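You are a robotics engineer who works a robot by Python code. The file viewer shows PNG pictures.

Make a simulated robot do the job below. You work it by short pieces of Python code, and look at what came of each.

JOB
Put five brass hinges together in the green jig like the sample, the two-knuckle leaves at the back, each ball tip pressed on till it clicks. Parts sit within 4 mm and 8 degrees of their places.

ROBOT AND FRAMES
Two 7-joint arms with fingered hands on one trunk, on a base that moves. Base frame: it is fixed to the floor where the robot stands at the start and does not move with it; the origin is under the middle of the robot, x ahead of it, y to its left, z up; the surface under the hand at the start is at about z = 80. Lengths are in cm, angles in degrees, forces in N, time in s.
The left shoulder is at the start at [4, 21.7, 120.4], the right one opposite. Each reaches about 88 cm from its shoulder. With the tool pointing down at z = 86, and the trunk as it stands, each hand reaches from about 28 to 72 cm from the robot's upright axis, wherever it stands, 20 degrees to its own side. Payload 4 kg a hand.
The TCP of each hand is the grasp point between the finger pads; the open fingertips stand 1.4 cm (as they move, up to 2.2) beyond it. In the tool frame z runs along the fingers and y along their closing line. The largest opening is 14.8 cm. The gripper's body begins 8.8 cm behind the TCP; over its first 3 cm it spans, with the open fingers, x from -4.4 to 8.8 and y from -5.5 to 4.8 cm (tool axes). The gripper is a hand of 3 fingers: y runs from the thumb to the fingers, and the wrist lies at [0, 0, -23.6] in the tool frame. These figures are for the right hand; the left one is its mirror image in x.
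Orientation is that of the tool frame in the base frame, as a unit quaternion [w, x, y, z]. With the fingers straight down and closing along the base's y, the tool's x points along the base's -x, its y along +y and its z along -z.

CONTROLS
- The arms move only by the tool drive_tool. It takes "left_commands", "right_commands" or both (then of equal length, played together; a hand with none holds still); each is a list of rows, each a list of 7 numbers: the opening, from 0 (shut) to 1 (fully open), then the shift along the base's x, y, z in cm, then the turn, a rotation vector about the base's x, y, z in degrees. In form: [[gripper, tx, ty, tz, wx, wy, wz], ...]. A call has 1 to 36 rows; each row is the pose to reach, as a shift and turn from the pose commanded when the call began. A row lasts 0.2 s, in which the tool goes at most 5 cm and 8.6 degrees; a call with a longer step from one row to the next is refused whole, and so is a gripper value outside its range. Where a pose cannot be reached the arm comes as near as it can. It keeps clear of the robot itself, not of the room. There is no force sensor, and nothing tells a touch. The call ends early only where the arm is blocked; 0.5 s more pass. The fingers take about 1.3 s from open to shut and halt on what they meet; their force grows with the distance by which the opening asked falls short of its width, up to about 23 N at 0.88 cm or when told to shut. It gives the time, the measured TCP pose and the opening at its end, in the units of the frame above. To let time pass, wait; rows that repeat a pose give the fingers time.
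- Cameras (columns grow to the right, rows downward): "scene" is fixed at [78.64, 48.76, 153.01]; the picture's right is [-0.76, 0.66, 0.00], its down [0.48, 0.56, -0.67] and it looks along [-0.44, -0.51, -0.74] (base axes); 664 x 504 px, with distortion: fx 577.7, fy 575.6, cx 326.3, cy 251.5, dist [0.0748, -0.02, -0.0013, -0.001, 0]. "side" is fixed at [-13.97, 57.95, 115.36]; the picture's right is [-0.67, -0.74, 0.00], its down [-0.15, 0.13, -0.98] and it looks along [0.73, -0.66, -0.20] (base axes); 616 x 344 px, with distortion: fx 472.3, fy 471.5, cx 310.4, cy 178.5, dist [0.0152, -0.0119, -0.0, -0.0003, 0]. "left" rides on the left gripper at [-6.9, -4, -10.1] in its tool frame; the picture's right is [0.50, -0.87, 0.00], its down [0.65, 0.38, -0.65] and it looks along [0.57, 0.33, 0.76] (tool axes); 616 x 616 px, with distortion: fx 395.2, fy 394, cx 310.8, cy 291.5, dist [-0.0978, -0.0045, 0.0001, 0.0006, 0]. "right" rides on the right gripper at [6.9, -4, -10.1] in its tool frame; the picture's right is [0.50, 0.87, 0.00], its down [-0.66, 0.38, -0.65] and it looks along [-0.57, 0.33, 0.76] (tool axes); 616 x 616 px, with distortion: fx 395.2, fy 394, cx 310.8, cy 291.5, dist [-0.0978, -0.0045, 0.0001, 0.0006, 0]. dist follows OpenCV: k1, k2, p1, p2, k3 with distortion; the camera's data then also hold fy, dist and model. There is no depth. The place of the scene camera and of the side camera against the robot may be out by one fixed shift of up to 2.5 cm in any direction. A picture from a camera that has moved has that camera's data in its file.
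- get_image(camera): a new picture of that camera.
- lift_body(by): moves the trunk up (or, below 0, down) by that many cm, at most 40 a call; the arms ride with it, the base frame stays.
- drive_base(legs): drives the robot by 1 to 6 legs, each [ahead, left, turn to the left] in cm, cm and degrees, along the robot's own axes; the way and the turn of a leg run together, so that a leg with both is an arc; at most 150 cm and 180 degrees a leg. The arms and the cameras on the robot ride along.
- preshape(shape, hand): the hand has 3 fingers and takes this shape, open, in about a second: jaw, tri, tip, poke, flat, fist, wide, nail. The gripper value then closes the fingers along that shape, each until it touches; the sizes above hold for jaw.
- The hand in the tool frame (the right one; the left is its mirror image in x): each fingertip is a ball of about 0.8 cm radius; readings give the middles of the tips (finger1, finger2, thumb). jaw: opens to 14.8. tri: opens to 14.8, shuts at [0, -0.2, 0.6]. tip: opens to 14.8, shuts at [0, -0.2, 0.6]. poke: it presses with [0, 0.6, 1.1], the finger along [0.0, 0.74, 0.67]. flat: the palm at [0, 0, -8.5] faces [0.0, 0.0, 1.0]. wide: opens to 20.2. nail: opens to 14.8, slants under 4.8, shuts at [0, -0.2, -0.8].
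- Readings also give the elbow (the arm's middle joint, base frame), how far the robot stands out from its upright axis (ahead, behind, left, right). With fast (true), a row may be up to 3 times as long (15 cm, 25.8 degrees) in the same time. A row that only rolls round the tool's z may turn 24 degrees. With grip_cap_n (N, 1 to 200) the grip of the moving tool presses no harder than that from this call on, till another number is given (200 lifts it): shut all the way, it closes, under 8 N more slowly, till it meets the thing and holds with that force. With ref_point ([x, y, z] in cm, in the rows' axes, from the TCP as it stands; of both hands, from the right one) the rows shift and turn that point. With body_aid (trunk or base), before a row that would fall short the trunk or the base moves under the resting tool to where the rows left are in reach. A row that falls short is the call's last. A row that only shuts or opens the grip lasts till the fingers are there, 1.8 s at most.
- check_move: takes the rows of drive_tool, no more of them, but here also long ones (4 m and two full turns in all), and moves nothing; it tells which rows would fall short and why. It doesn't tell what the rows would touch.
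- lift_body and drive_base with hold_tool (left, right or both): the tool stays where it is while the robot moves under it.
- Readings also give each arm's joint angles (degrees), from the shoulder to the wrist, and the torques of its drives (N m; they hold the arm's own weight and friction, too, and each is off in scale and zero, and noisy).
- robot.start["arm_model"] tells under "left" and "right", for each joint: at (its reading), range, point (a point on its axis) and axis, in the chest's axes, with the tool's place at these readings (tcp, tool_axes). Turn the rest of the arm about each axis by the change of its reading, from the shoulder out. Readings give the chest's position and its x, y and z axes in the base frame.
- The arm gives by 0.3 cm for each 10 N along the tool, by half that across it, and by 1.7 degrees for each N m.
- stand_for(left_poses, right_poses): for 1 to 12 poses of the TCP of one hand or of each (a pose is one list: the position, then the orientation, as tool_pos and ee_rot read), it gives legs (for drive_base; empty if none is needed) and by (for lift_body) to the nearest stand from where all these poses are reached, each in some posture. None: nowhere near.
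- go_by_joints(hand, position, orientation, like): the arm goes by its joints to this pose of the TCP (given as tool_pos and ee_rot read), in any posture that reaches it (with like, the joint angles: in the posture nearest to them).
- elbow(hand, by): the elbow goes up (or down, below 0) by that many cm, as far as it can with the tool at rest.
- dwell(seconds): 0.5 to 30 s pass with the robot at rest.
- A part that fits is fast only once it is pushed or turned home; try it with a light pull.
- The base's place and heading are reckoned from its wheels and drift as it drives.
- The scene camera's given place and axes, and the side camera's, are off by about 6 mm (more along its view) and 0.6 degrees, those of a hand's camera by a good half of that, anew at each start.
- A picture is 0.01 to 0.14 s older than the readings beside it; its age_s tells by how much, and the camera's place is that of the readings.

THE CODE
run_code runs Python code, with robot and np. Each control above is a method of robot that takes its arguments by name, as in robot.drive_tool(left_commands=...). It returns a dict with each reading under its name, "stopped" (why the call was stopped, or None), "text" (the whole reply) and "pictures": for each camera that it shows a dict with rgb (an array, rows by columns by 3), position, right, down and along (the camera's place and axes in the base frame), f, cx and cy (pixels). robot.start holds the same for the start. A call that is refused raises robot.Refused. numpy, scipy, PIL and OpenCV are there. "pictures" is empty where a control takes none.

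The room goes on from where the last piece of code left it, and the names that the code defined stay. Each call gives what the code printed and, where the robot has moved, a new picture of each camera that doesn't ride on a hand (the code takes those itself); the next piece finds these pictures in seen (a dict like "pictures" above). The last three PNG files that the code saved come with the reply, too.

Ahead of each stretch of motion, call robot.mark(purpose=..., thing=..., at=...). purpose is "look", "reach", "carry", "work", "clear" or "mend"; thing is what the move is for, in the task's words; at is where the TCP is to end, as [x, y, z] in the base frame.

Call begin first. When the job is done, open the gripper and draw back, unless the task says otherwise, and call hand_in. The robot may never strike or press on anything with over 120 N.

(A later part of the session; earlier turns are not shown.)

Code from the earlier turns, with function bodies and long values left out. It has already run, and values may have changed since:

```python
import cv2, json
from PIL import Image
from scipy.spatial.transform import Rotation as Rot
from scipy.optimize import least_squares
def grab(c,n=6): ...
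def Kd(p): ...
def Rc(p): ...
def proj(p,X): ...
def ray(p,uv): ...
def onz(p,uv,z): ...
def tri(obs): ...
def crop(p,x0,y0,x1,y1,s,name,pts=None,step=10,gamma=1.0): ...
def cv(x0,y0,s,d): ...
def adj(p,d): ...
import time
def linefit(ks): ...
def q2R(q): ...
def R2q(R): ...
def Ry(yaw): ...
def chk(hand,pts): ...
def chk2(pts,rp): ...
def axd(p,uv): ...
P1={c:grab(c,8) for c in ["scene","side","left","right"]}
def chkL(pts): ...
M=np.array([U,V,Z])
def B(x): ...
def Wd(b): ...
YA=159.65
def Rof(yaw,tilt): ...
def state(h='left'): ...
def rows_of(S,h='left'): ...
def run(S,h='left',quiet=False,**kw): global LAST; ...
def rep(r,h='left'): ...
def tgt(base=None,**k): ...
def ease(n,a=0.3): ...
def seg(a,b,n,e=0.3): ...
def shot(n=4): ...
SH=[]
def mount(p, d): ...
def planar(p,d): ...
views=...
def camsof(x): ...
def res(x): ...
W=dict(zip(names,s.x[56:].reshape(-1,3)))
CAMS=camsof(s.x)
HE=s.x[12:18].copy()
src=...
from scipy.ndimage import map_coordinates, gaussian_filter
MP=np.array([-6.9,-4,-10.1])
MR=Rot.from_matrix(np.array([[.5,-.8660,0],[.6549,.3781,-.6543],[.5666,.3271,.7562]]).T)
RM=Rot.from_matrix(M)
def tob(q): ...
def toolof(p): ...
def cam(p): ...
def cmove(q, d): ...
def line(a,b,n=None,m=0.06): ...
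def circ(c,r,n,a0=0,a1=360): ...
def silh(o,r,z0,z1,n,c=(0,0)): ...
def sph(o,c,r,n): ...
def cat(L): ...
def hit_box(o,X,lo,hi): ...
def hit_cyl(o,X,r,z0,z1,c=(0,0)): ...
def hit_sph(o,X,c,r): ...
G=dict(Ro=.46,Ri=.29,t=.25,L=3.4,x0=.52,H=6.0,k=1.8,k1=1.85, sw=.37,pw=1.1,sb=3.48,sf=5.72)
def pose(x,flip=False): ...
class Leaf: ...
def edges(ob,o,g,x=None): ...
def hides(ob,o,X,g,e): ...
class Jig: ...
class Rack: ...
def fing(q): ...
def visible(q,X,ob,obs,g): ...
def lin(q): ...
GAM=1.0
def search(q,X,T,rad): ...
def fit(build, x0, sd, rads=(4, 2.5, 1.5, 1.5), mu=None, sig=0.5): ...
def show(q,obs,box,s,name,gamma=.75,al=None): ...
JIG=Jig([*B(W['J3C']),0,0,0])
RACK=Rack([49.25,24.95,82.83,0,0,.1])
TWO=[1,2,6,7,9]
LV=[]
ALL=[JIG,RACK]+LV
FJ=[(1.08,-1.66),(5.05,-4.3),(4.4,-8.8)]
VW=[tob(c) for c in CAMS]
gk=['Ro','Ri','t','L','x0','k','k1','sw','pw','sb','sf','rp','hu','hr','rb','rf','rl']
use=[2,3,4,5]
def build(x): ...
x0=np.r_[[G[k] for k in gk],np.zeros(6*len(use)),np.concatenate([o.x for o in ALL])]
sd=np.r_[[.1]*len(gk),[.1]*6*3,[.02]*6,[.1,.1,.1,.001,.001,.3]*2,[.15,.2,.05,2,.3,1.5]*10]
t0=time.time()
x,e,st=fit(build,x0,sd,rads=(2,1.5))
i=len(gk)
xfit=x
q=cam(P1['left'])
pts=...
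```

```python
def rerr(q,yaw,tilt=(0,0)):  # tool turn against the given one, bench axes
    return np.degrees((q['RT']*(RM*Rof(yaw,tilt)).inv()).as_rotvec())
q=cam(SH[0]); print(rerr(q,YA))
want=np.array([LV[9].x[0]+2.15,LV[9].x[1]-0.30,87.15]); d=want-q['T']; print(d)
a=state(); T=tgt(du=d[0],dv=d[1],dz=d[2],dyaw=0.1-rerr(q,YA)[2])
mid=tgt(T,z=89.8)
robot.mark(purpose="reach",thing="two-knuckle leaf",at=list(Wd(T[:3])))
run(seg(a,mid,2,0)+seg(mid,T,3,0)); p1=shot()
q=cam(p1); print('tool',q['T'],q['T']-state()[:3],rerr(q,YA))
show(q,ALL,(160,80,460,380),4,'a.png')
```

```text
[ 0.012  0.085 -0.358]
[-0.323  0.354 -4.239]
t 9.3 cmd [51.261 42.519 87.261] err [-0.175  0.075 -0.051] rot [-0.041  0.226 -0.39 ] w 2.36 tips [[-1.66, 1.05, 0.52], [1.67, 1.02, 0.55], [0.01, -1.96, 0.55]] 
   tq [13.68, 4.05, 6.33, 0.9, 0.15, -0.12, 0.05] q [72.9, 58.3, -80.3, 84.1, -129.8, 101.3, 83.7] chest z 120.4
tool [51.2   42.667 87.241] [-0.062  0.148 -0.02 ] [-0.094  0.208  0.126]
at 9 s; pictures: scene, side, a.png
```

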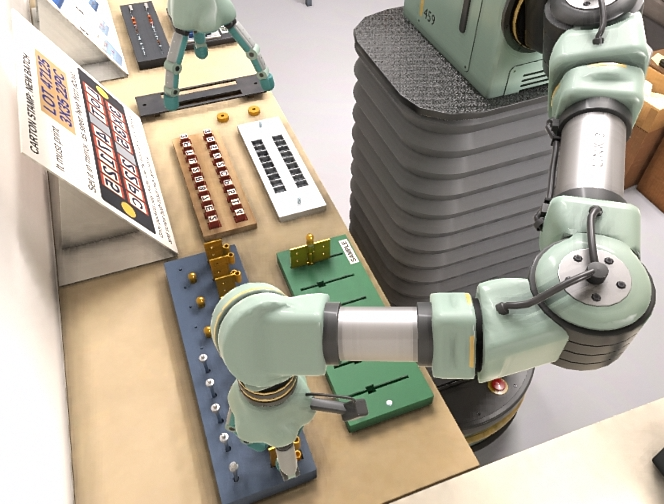

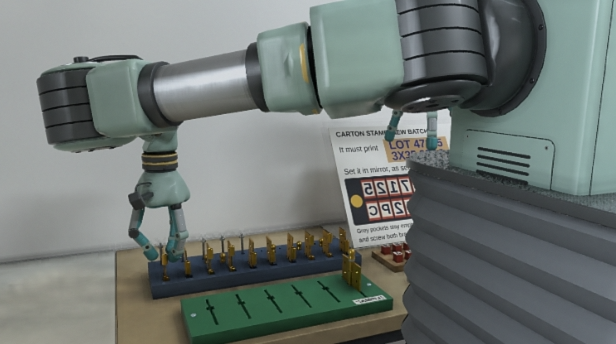

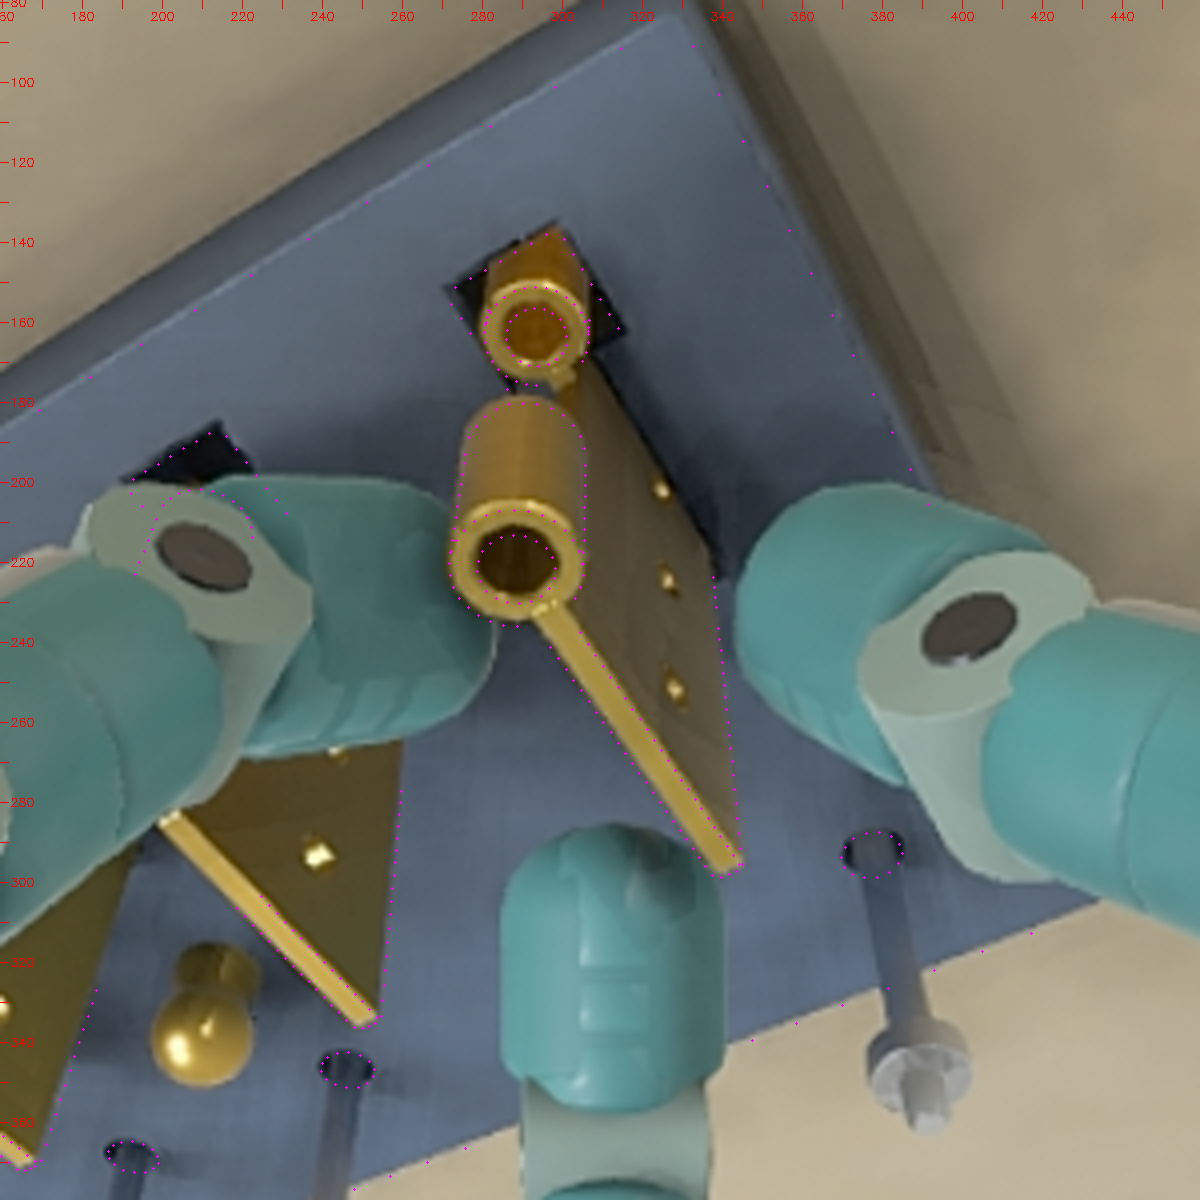

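```python
def locate(p,obs,al=None,rads=(5,2.5,1.5),pr=True):
    q=cam(p); lin(q); al=al or ALL
    x,e,st=fit(lambda x:[(c,ob,ob.x,G,al) for c in [cmove(q,x)] for ob in obs],np.zeros(6),[.06]*3+[.12]*3,rads=rads)
    q2=cmove(q,x); p['q_']=q2
    if pr: print('locate',x,'sd',e[:3],st,'| tool',q2['T'],'-cmd',q2['T']-p['cmd'][:3])
    return q2
def fitob(q,ob,sd,al=None,rads=(5,2.5,1.5),mu=None,pr=True):
    al=al or ALL
    x,e,st=fit(lambda x:[(q,ob,x,G,al)],ob.x,sd,rads=rads,mu=mu); ob.x=x
    if pr: print('fit',x,'sd',e,st)
    return x
def inhand(q,ob):
    t,R=pose(ob.x,ob.flip); return q['RT'].inv().apply(t-q['T']),q['RT'].inv()*R
def sethand(q,ob,H):
    R=q['RT']*H[1]*Rot.from_euler('z',180 if ob.flip else 0,degrees=True)
    ob.x=np.r_[q['T']+q['RT'].apply(H[0]),np.degrees(R.as_rotvec())]
q=locate(p1,[RACK]+LV[6:])
run([tgt(du=.12,dv=-.02,w=1.2),tgt(du=.12,dv=-.02,g=0),tgt(du=.12,dv=-.02,g=0)])
p2=shot(); q=locate(p2,[RACK]+LV[6:9]); fitob(q,LV[9],[.2,.2,.03,3,1,3])
HH=inhand(q,LV[9]); print(HH[0],HH[1].as_euler('xyz',degrees=True))
show(q,ALL,(160,80,460,380),4,'a.png')
```

```text
locate [ 0.077 -0.033 -0.012  0.088 -0.047  0.018] sd [0.004 0.003 0.007] (415, 0.32) | tool [51.276 42.633 87.23 ] -cmd [ 0.015  0.115 -0.031]
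t 10.9 cmd [51.381 42.499 87.261] err [-0.26   0.172  0.129] rot [ 0.071  0.246 -0.39 ] w 0.0 tips [[-0.44, 0.52, 0.4], [0.51, 0.48, 0.49], [0.0, -0.66, 0.6]] 
   tq [14.11, 3.63, 6.57, 1.2, 0.37, 0.03, 0.01] q [72.9, 58.1, -80.4, 84.0, -129.9, 101.3, 83.7] chest z 120.4
locate [ 0.022  0.019 -0.015  0.035  0.08  -0.057] sd [0.005 0.005 0.011] (416, 0.39) | tool [51.381 42.621 87.195] -cmd [-0.     0.122 -0.066]
fit [49.209 42.901 87.584 -0.477 -0.438  0.674] sd [0.014 0.011 0.028 0.107 0.12  0.452] (88, 0.49)
[-2.173 -0.286 -0.38 ] [179.455   0.661  -0.517]
at 11 s; pictures: scene, side, a.png
```

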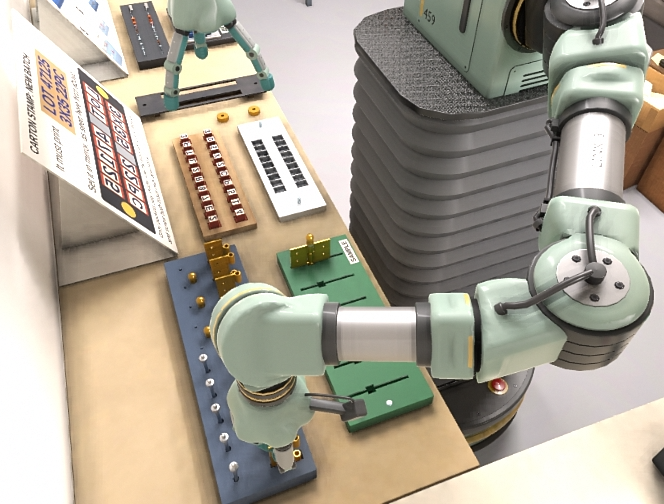

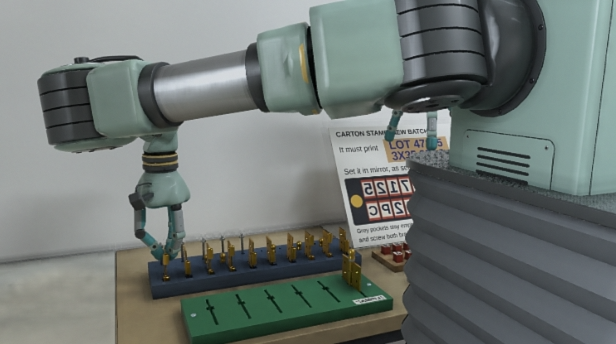

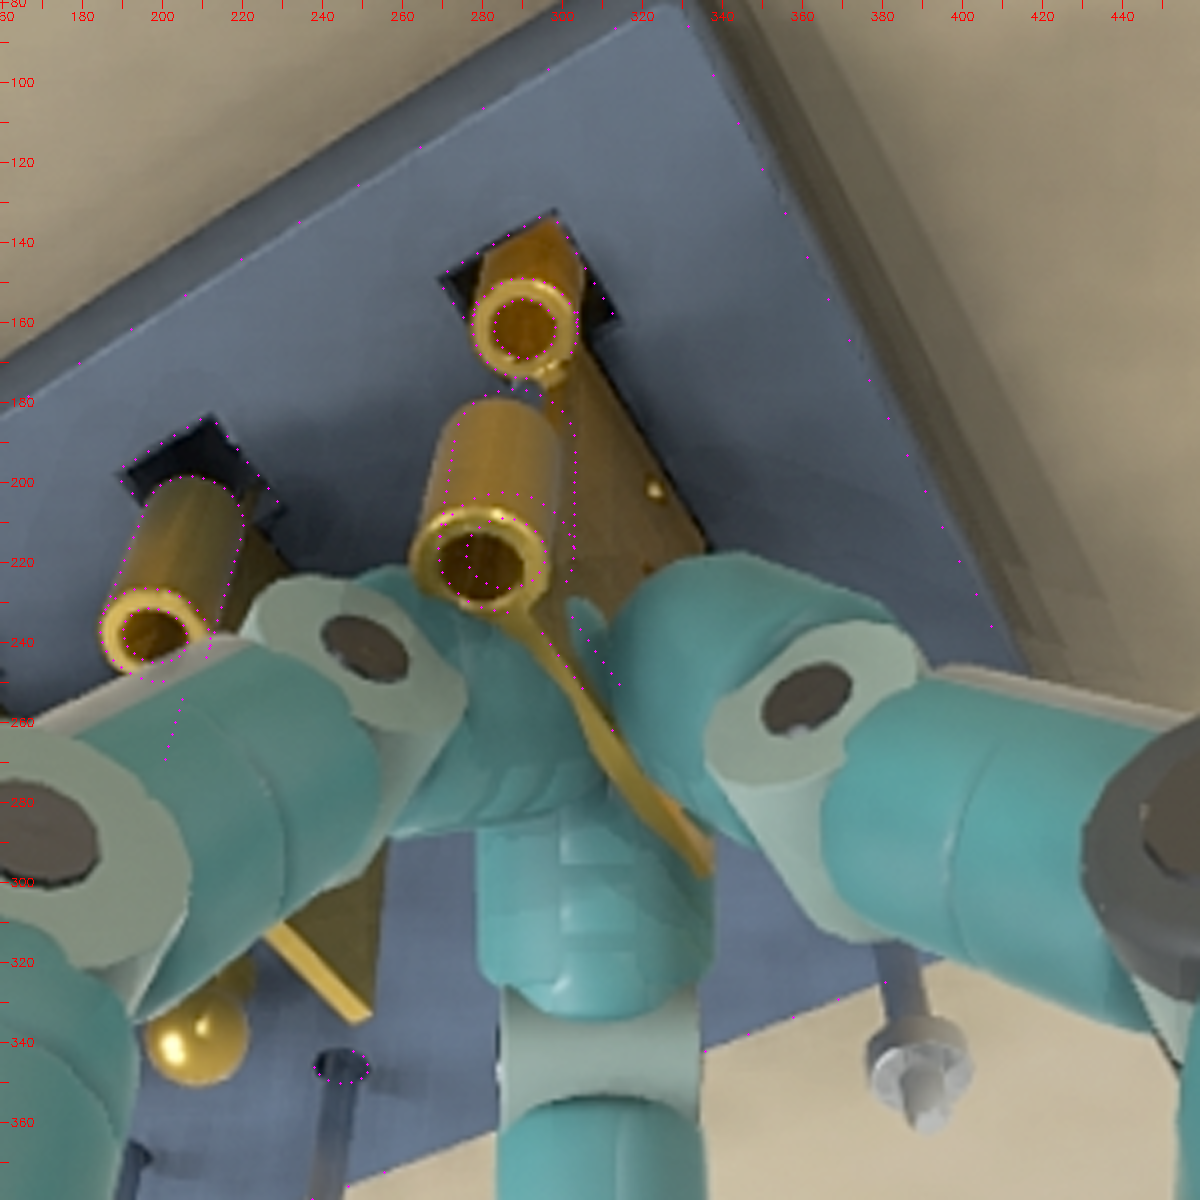

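```python
LV[9].x=np.array([49.23,42.68,87.58,2.3,0,0.])
fitob(q,LV[9],[.2,.2,.03,3,1,3])
HH=inhand(q,LV[9]); print(HH[0],HH[1].as_euler('xyz',degrees=True))
show(q,ALL,(230,120,380,320),6,'a.png')
```

```text
fit [49.182 42.694 87.627  2.428 -0.564 -0.821] sd [0.012 0.01  0.025 0.088 0.094 0.293] (136, 0.37)
[-2.201 -0.079 -0.423] [-177.628    0.774    0.992]
at 11 s; pictures: a.png
```

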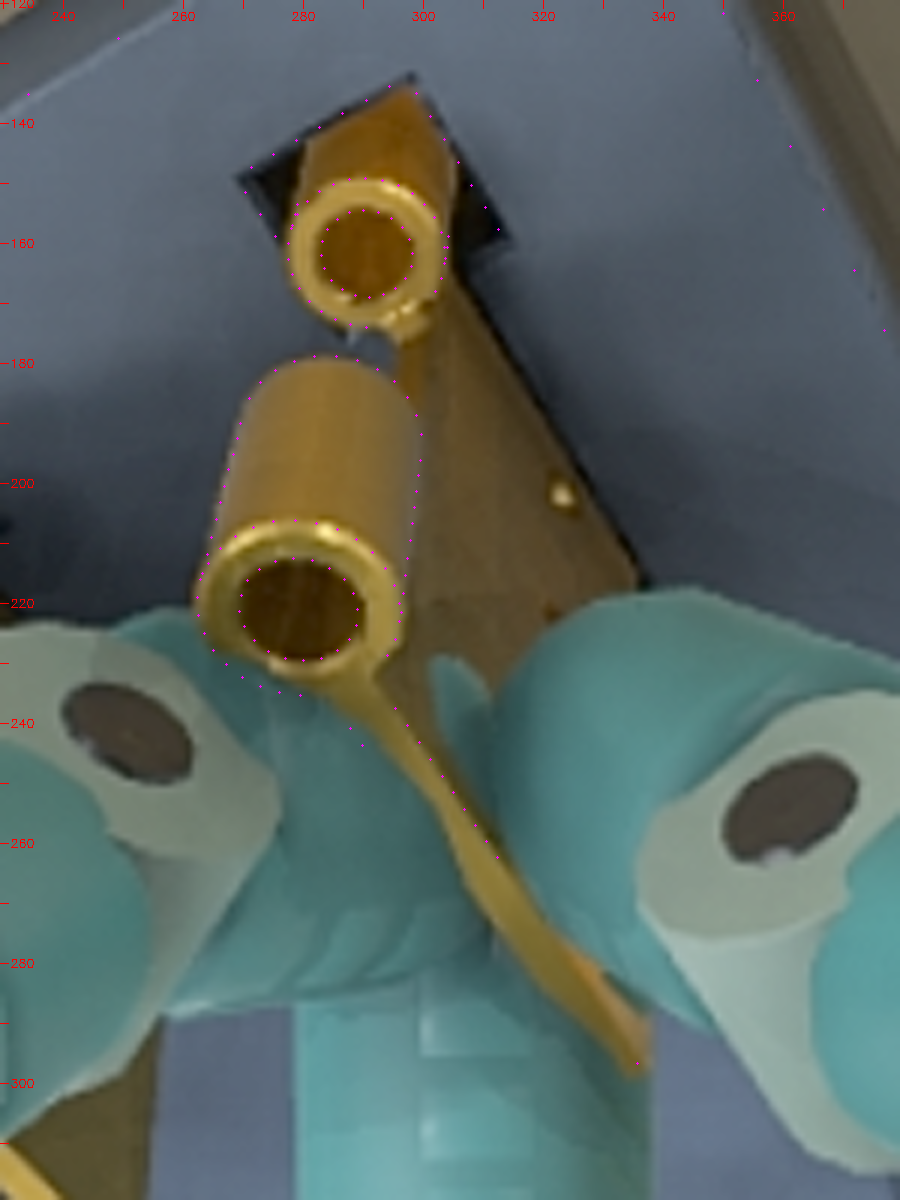

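```python
def slot(j,du=0.):
    t,R=pose(JIG.x); return t+R.apply([du,5*(j-3),0])
def path(pts,ns,sm=True):
    S=[pts[0]]
    for a,b,n in zip(pts[:-1],pts[1:],ns): S+=seg(a,b,n,0)
    S=np.array(S)
    if sm: S[1:-1]=.25*S[:-2]+.5*S[1:-1]+.25*S[2:]
    return list(S[1:])
a=state(); s5=slot(5); print(s5)
T=tgt(u=s5[0]+2.2,v=s5[1]-0.35,z=82.24+1.2+5.65)
robot.mark(purpose="carry",thing="two-knuckle leaf",at=list(Wd(tgt(T,z=86.4)[:3])))
up=tgt(dz=2.6,dv=.05)
S=seg(a,up,4,0)[:3]+path([tgt(up,dz=-.65),tgt(up,dz=.3,du=-1),tgt(T,dz=.6,du=1.2,dv=.4),T],[1,5,2])
run(S); p3=shot(); q=cam(p3); sethand(q,LV[9],HH)
q=locate(p3,[JIG,RACK]); sethand(q,LV[9],HH); print(LV[9].x)
show(q,ALL,(160,60,460,360),4,'a.png')
show(q,ALL,(0,0,616,616),2,'b.png')
```

```text
[36.662 37.386 82.241]
t 13.7 cmd [38.862 37.036 89.09 ] err [-0.101 -0.005  0.15 ] rot [-0.021  0.113 -0.39 ] w 0.0 tips [[-0.48, 0.36, 0.46], [0.49, 0.41, 0.5], [-0.04, -0.82, 0.62]] 
   tq [9.58, 4.48, 5.9, 1.22, 0.19, 0.03, 0.01] q [68.3, 70.8, -78.0, 119.2, -132.9, 103.8, 105.2] chest z 120.4
locate [ 0.059  0.008  0.015  0.089 -0.001 -0.003] sd [0.007 0.004 0.01 ] (491, 0.33) | tool [38.952 37.151 89.094] -cmd [0.09  0.115 0.004]
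[36.752 37.222 89.524  2.466 -0.623 -0.783]
at 14 s; pictures: scene, side, a.png, b.png
```

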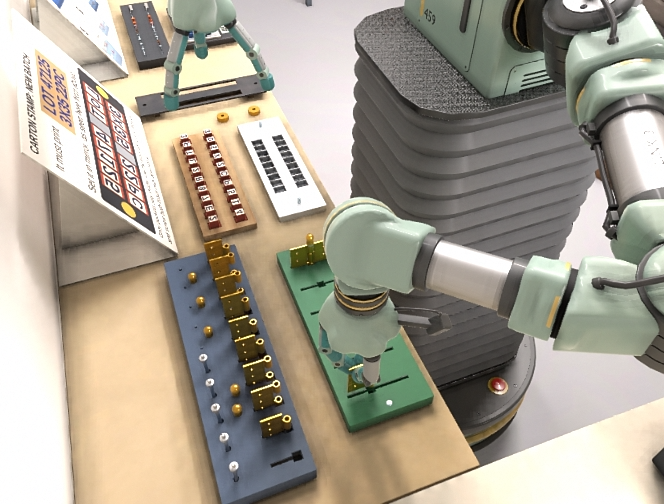

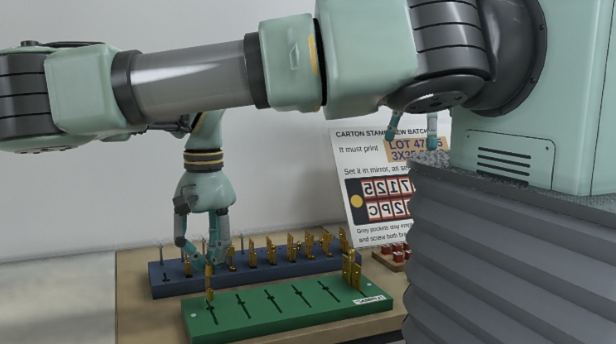

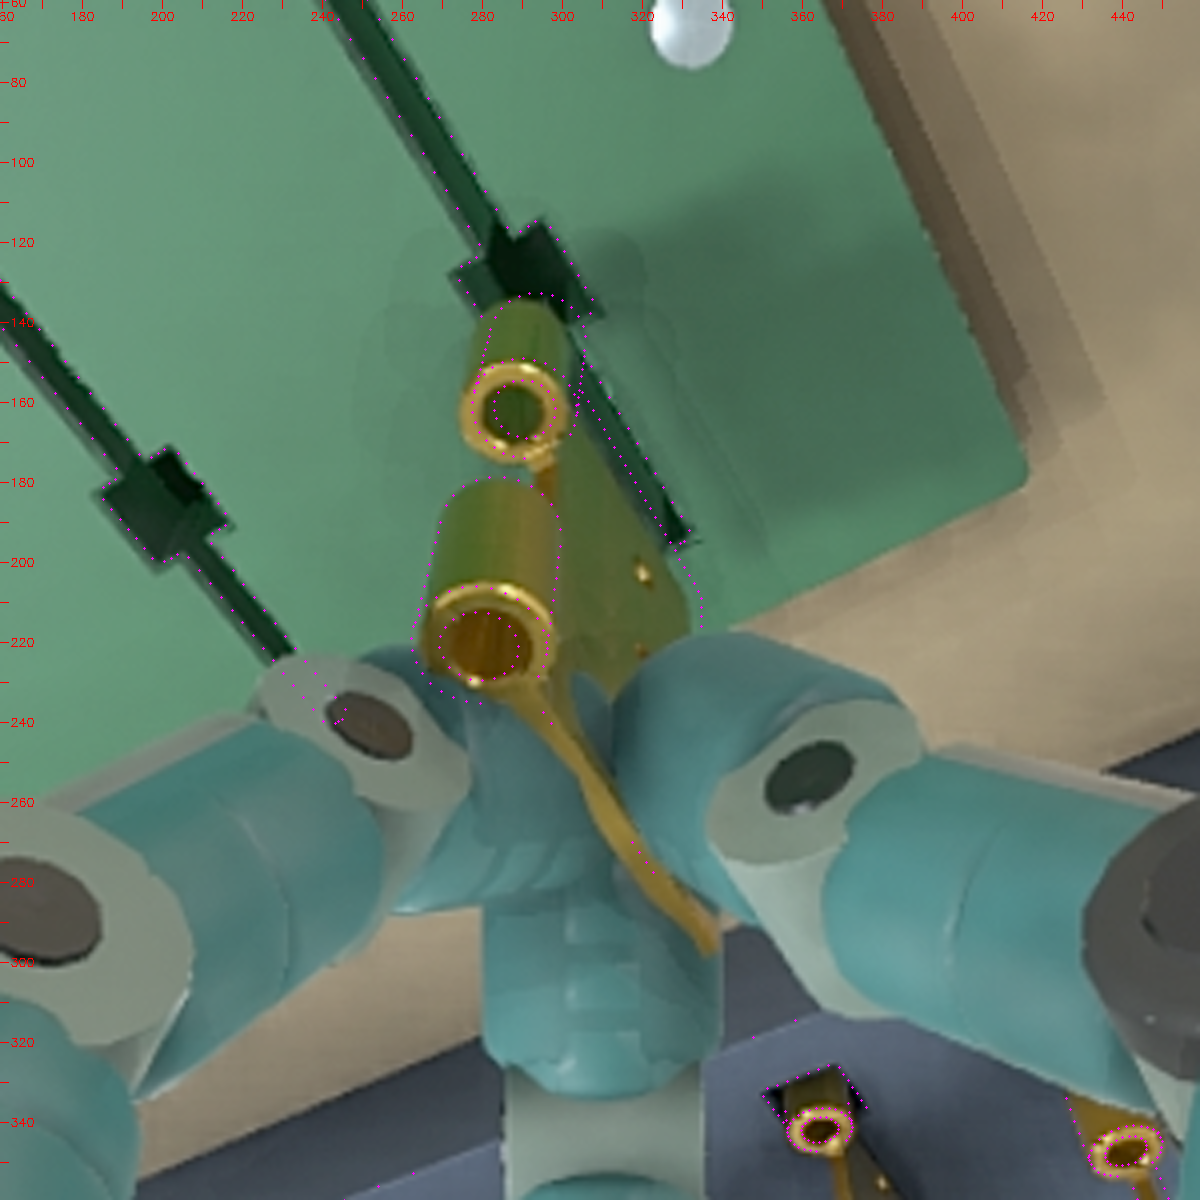

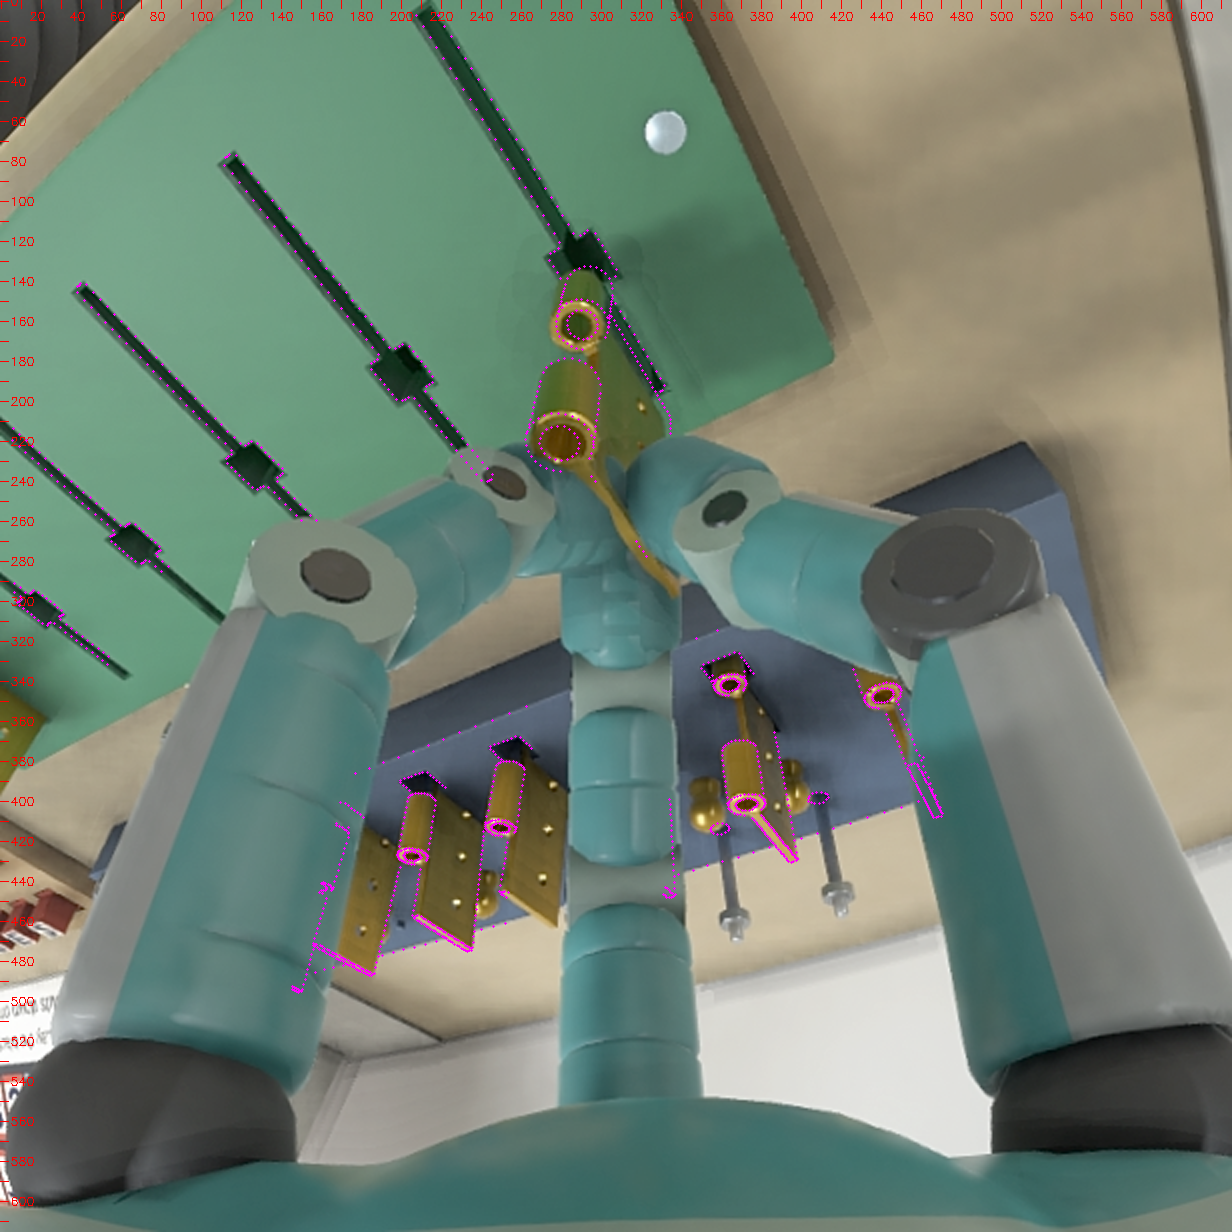

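```python
LV[9].x=LV[9].x+np.array([0,.06,0,-2.2,0,0])
fitob(q,LV[9],[.2,.2,.04,3,2,3]); HH=inhand(q,LV[9]); print(HH[0],HH[1].as_euler('xyz',degrees=True))
def corners(ob):
    t,R=pose(ob.x,ob.flip); return t+R.apply([[0,0,-G['H']],[G['L'],0,-G['H']]])
print(corners(LV[9]),slot(5),slot(5,3.4))
show(q,ALL,(240,90,360,250),8,'a.png')
crop(q,240,90,360,250,8,'b.png',gamma=.7)
crop(q,150,130,240,220,10,'c.png',gamma=.7)
```

```text
fit [36.734 37.313 89.586 -0.092 -0.397 -0.299] sd [0.013 0.011 0.03  0.065 0.079 0.113] (190, 0.33)
[-2.219 -0.17  -0.486] [179.809   0.564   0.495]
[[36.775 37.303 83.586]
 [40.182 37.285 83.61 ]] [36.662 37.386 82.241] [40.062 37.399 82.241]
at 14 s; pictures: a.png, b.png, c.png
```

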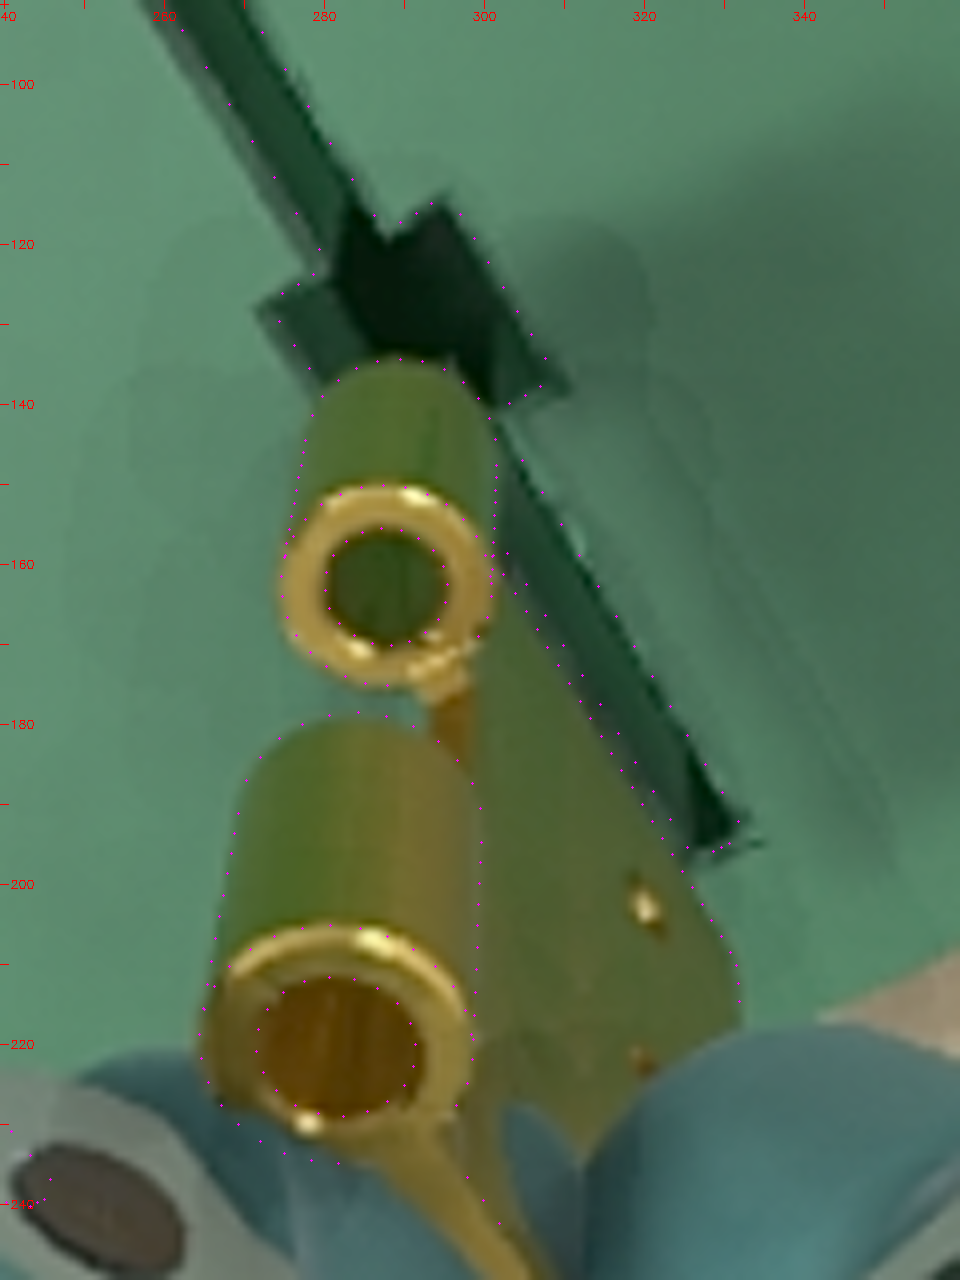

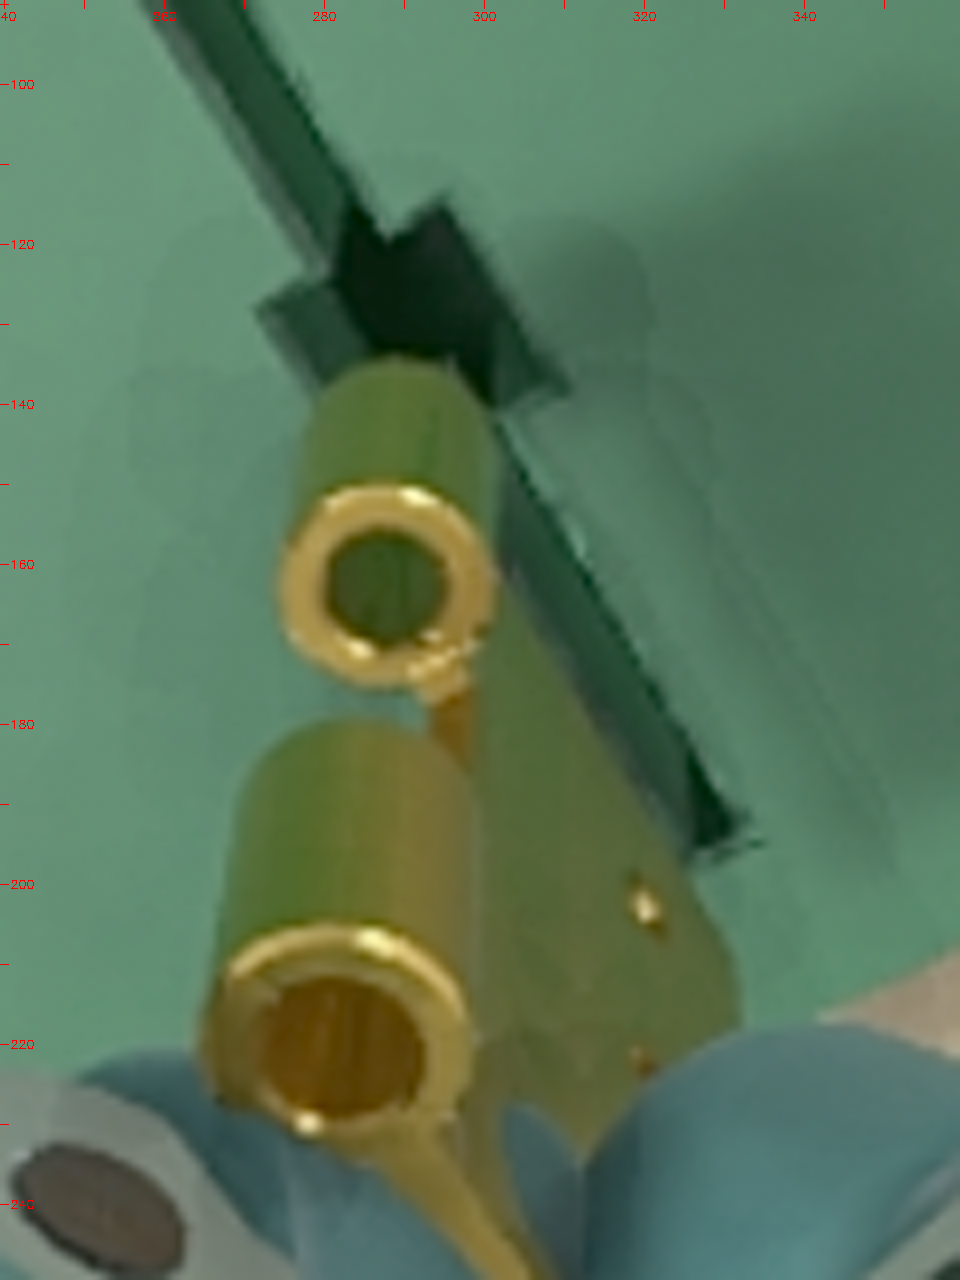

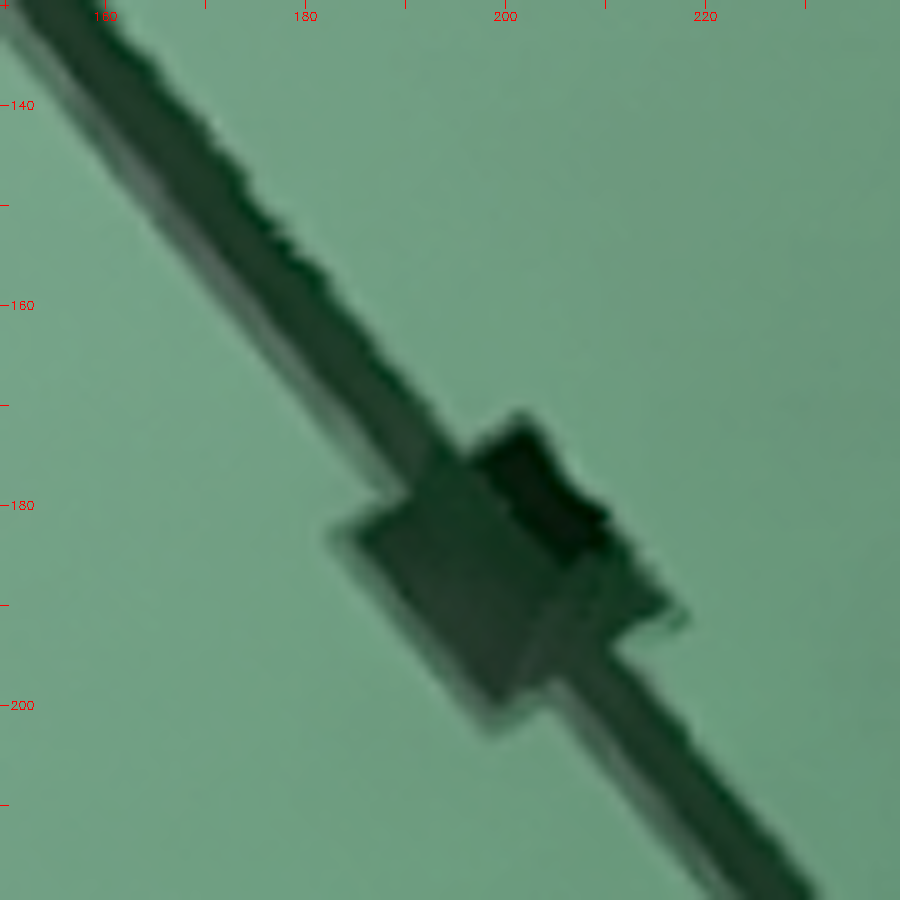

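```python
FJ=[(1.1,-1.66),(4.9,-4.3),(4.4,-8.8)]
def aim(q,ob,xt,base=None):
    # hand command that brings the held thing from its measured pose to xt
    s=(state() if base is None else base).copy(); t,R=pose(ob.x); t2,R2=pose(xt); dR=R2*R.inv()
    s[:3]+=t2+dR.apply(q['T']-t)-q['T']
    Rn=dR*RM*Rof(s[3],s[4:6])
    f=lambda y:(Rn*(RM*Rof(y[0],y[1:])).inv()).as_rotvec()*57.3
    s[3:6]=least_squares(f,s[3:6]).x; return s
ZT=86.72; JY=JIG.x[5]
s5=slot(5); T=aim(q,LV[9],[s5[0],s5[1],ZT+.05,0,0,JY]); print(T,state())
mouth=tgt(T,dz=1.9)
run([tgt(T,dz=2.3),mouth,tgt(T,dz=1.5),tgt(T,dz=1.1),tgt(T,dz=.6),tgt(T,dz=.2),T])
p4=shot(); q=locate(p4,[JIG,RACK]); sethand(q,LV[9],HH); print(LV[9].x)
fitob(q,LV[9],[.2,.2,.05,3,2,3]); H2=inhand(q,LV[9]); print(H2[0],H2[1].as_euler('xyz',degrees=True))
show(q,ALL,(220,90,380,290),6,'a.png')
```

```text
[ 38.789  37.13   86.258 160.621   0.09    0.398   0.   ] [ 38.862  37.036  89.09  160.108   0.      0.      0.   ]
t 15.5 cmd [38.789 37.13  86.258] err [-0.222  0.053  0.152] rot [-0.154 -0.06  -0.072] w 0.0 tips [[-0.48, 0.36, 0.46], [0.49, 0.41, 0.5], [-0.04, -0.82, 0.62]] 
   tq [9.74, 4.95, 5.61, 1.22, 0.22, -0.11, 0.0] q [64.3, 70.1, -78.5, 117.7, -134.0, 99.6, 107.4] chest z 120.4
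locate [ 0.056  0.071 -0.016  0.103  0.056  0.041] sd [0.005 0.003 0.008] (433, 0.39) | tool [38.772 37.194 86.277] -cmd [-0.017  0.064  0.018]
[36.553 37.327 86.777 -0.276 -0.17   0.474]
fit [36.554 37.36  86.796 -0.123 -0.304  0.348] sd [0.014 0.011 0.031 0.089 0.098 0.14 ] (137, 0.43)
[-2.218 -0.203 -0.505] [179.963   0.699   0.621]
at 16 s; pictures: scene, side, a.png
```

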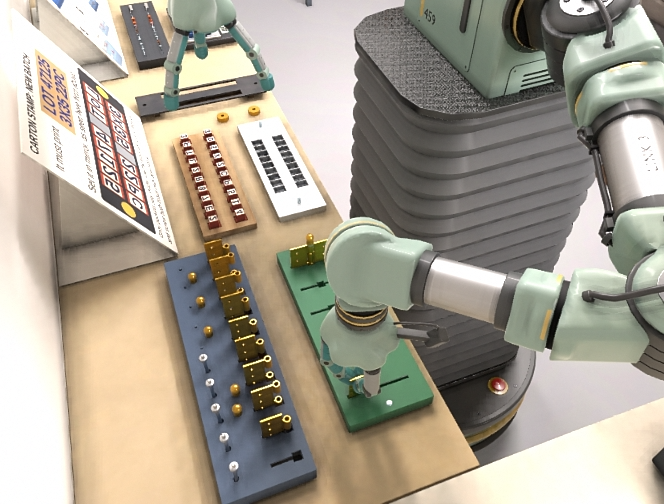

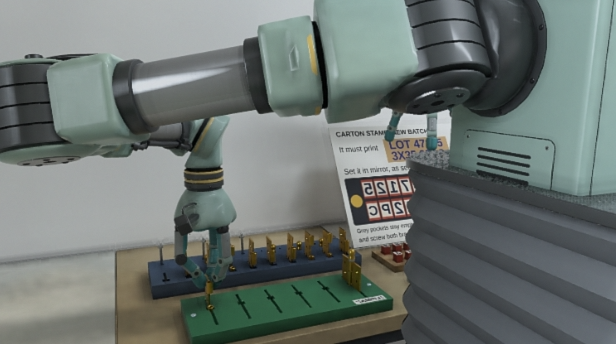

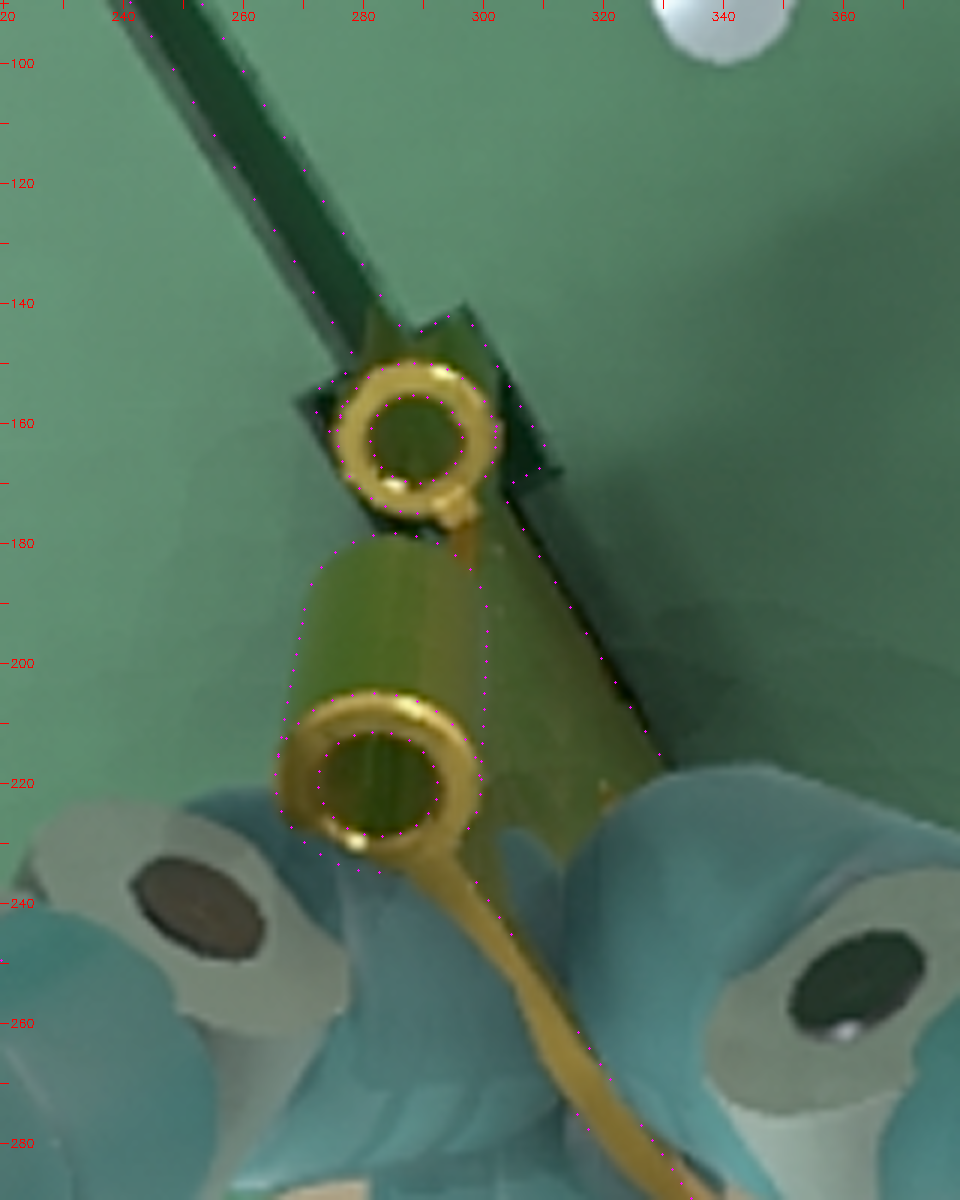

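```python
OFF=np.array([0.03,0.11,-0.02])
def seat_release_A(q,ob,j):
    s=slot(j); T=aim(q,ob,[s[0]+.02,s[1],ZT-.02,0,0,JY]); T[3:6]=state()[3:6]
    robot.mark(purpose="carry",thing="two-knuckle leaf",at=list(Wd(T[:3])))
    return T
def grip_pose(ob,dv=-.17):
    v=ob.x[1]+np.radians(ob.x[3])*(1.0 if ob.n==2 else 4.0)
    return np.r_[np.array([ob.x[0]+2.2,v,87.15])-OFF+[0,dv,0],YA+.5,0,0,0]
def to_leaf(i,start=None,zc=90.2):
    a=state() if start is None else start; g=grip_pose(LV[i]); pre=tgt(g,w=2.0,dv=-.16+(LV[i].x[1]-(g[1]+OFF[1]+.17))*.8)
    up=tgt(a,z=zc-.6,w=2.0); over=tgt(pre,z=zc)
    n=max(3,int(np.ceil(np.linalg.norm(over[:2]-up[:2])/3.2)))
    S=seg(a,up,2,0)[:1]+path([(a+up)/2,up,tgt((up+over)/2,z=zc+.9),tgt(over,dz=.2),tgt(over,dz=-1),pre],[1,(n+1)//2,(n+1)//2,1,3])
    return S+[tgt(pre,w=1.1,v=g[1]),g,g],g
T=seat_release_A(q,LV[9],5); print(T-state())
run([T,T],quiet=True)
S,g=to_leaf(7,tgt(T,dv=-.18,du=.15,w=1.9))
robot.mark(purpose="clear",thing="two-knuckle leaf",at=list(Wd(tgt(T,z=89.6)[:3])))
run([tgt(T,w=1.0),tgt(T,dv=-.18,du=.15,w=1.9)]+S[:2],quiet=True)
p5=shot(); q=locate(p5,[JIG,RACK]); fitob(q,LV[9],[.2,.2,.1,3,1,1])
show(q,ALL,(200,40,400,280),5,'a.png')
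```

```text
[ 0.125  0.021 -0.108  0.     0.     0.     0.   ]
locate [ 0.082 -0.127 -0.1    0.106 -0.123 -0.081] sd [0.007 0.004 0.009] (471, 0.32) | tool [39.811 36.914 89.309] -cmd [-0.023  0.1   -0.047]
fit [36.591 37.35  86.728 -0.077 -0.118  0.322] sd [0.01  0.009 0.032 0.09  0.103 0.096] (189, 0.37)
at 18 s; pictures: scene, side, a.png
```

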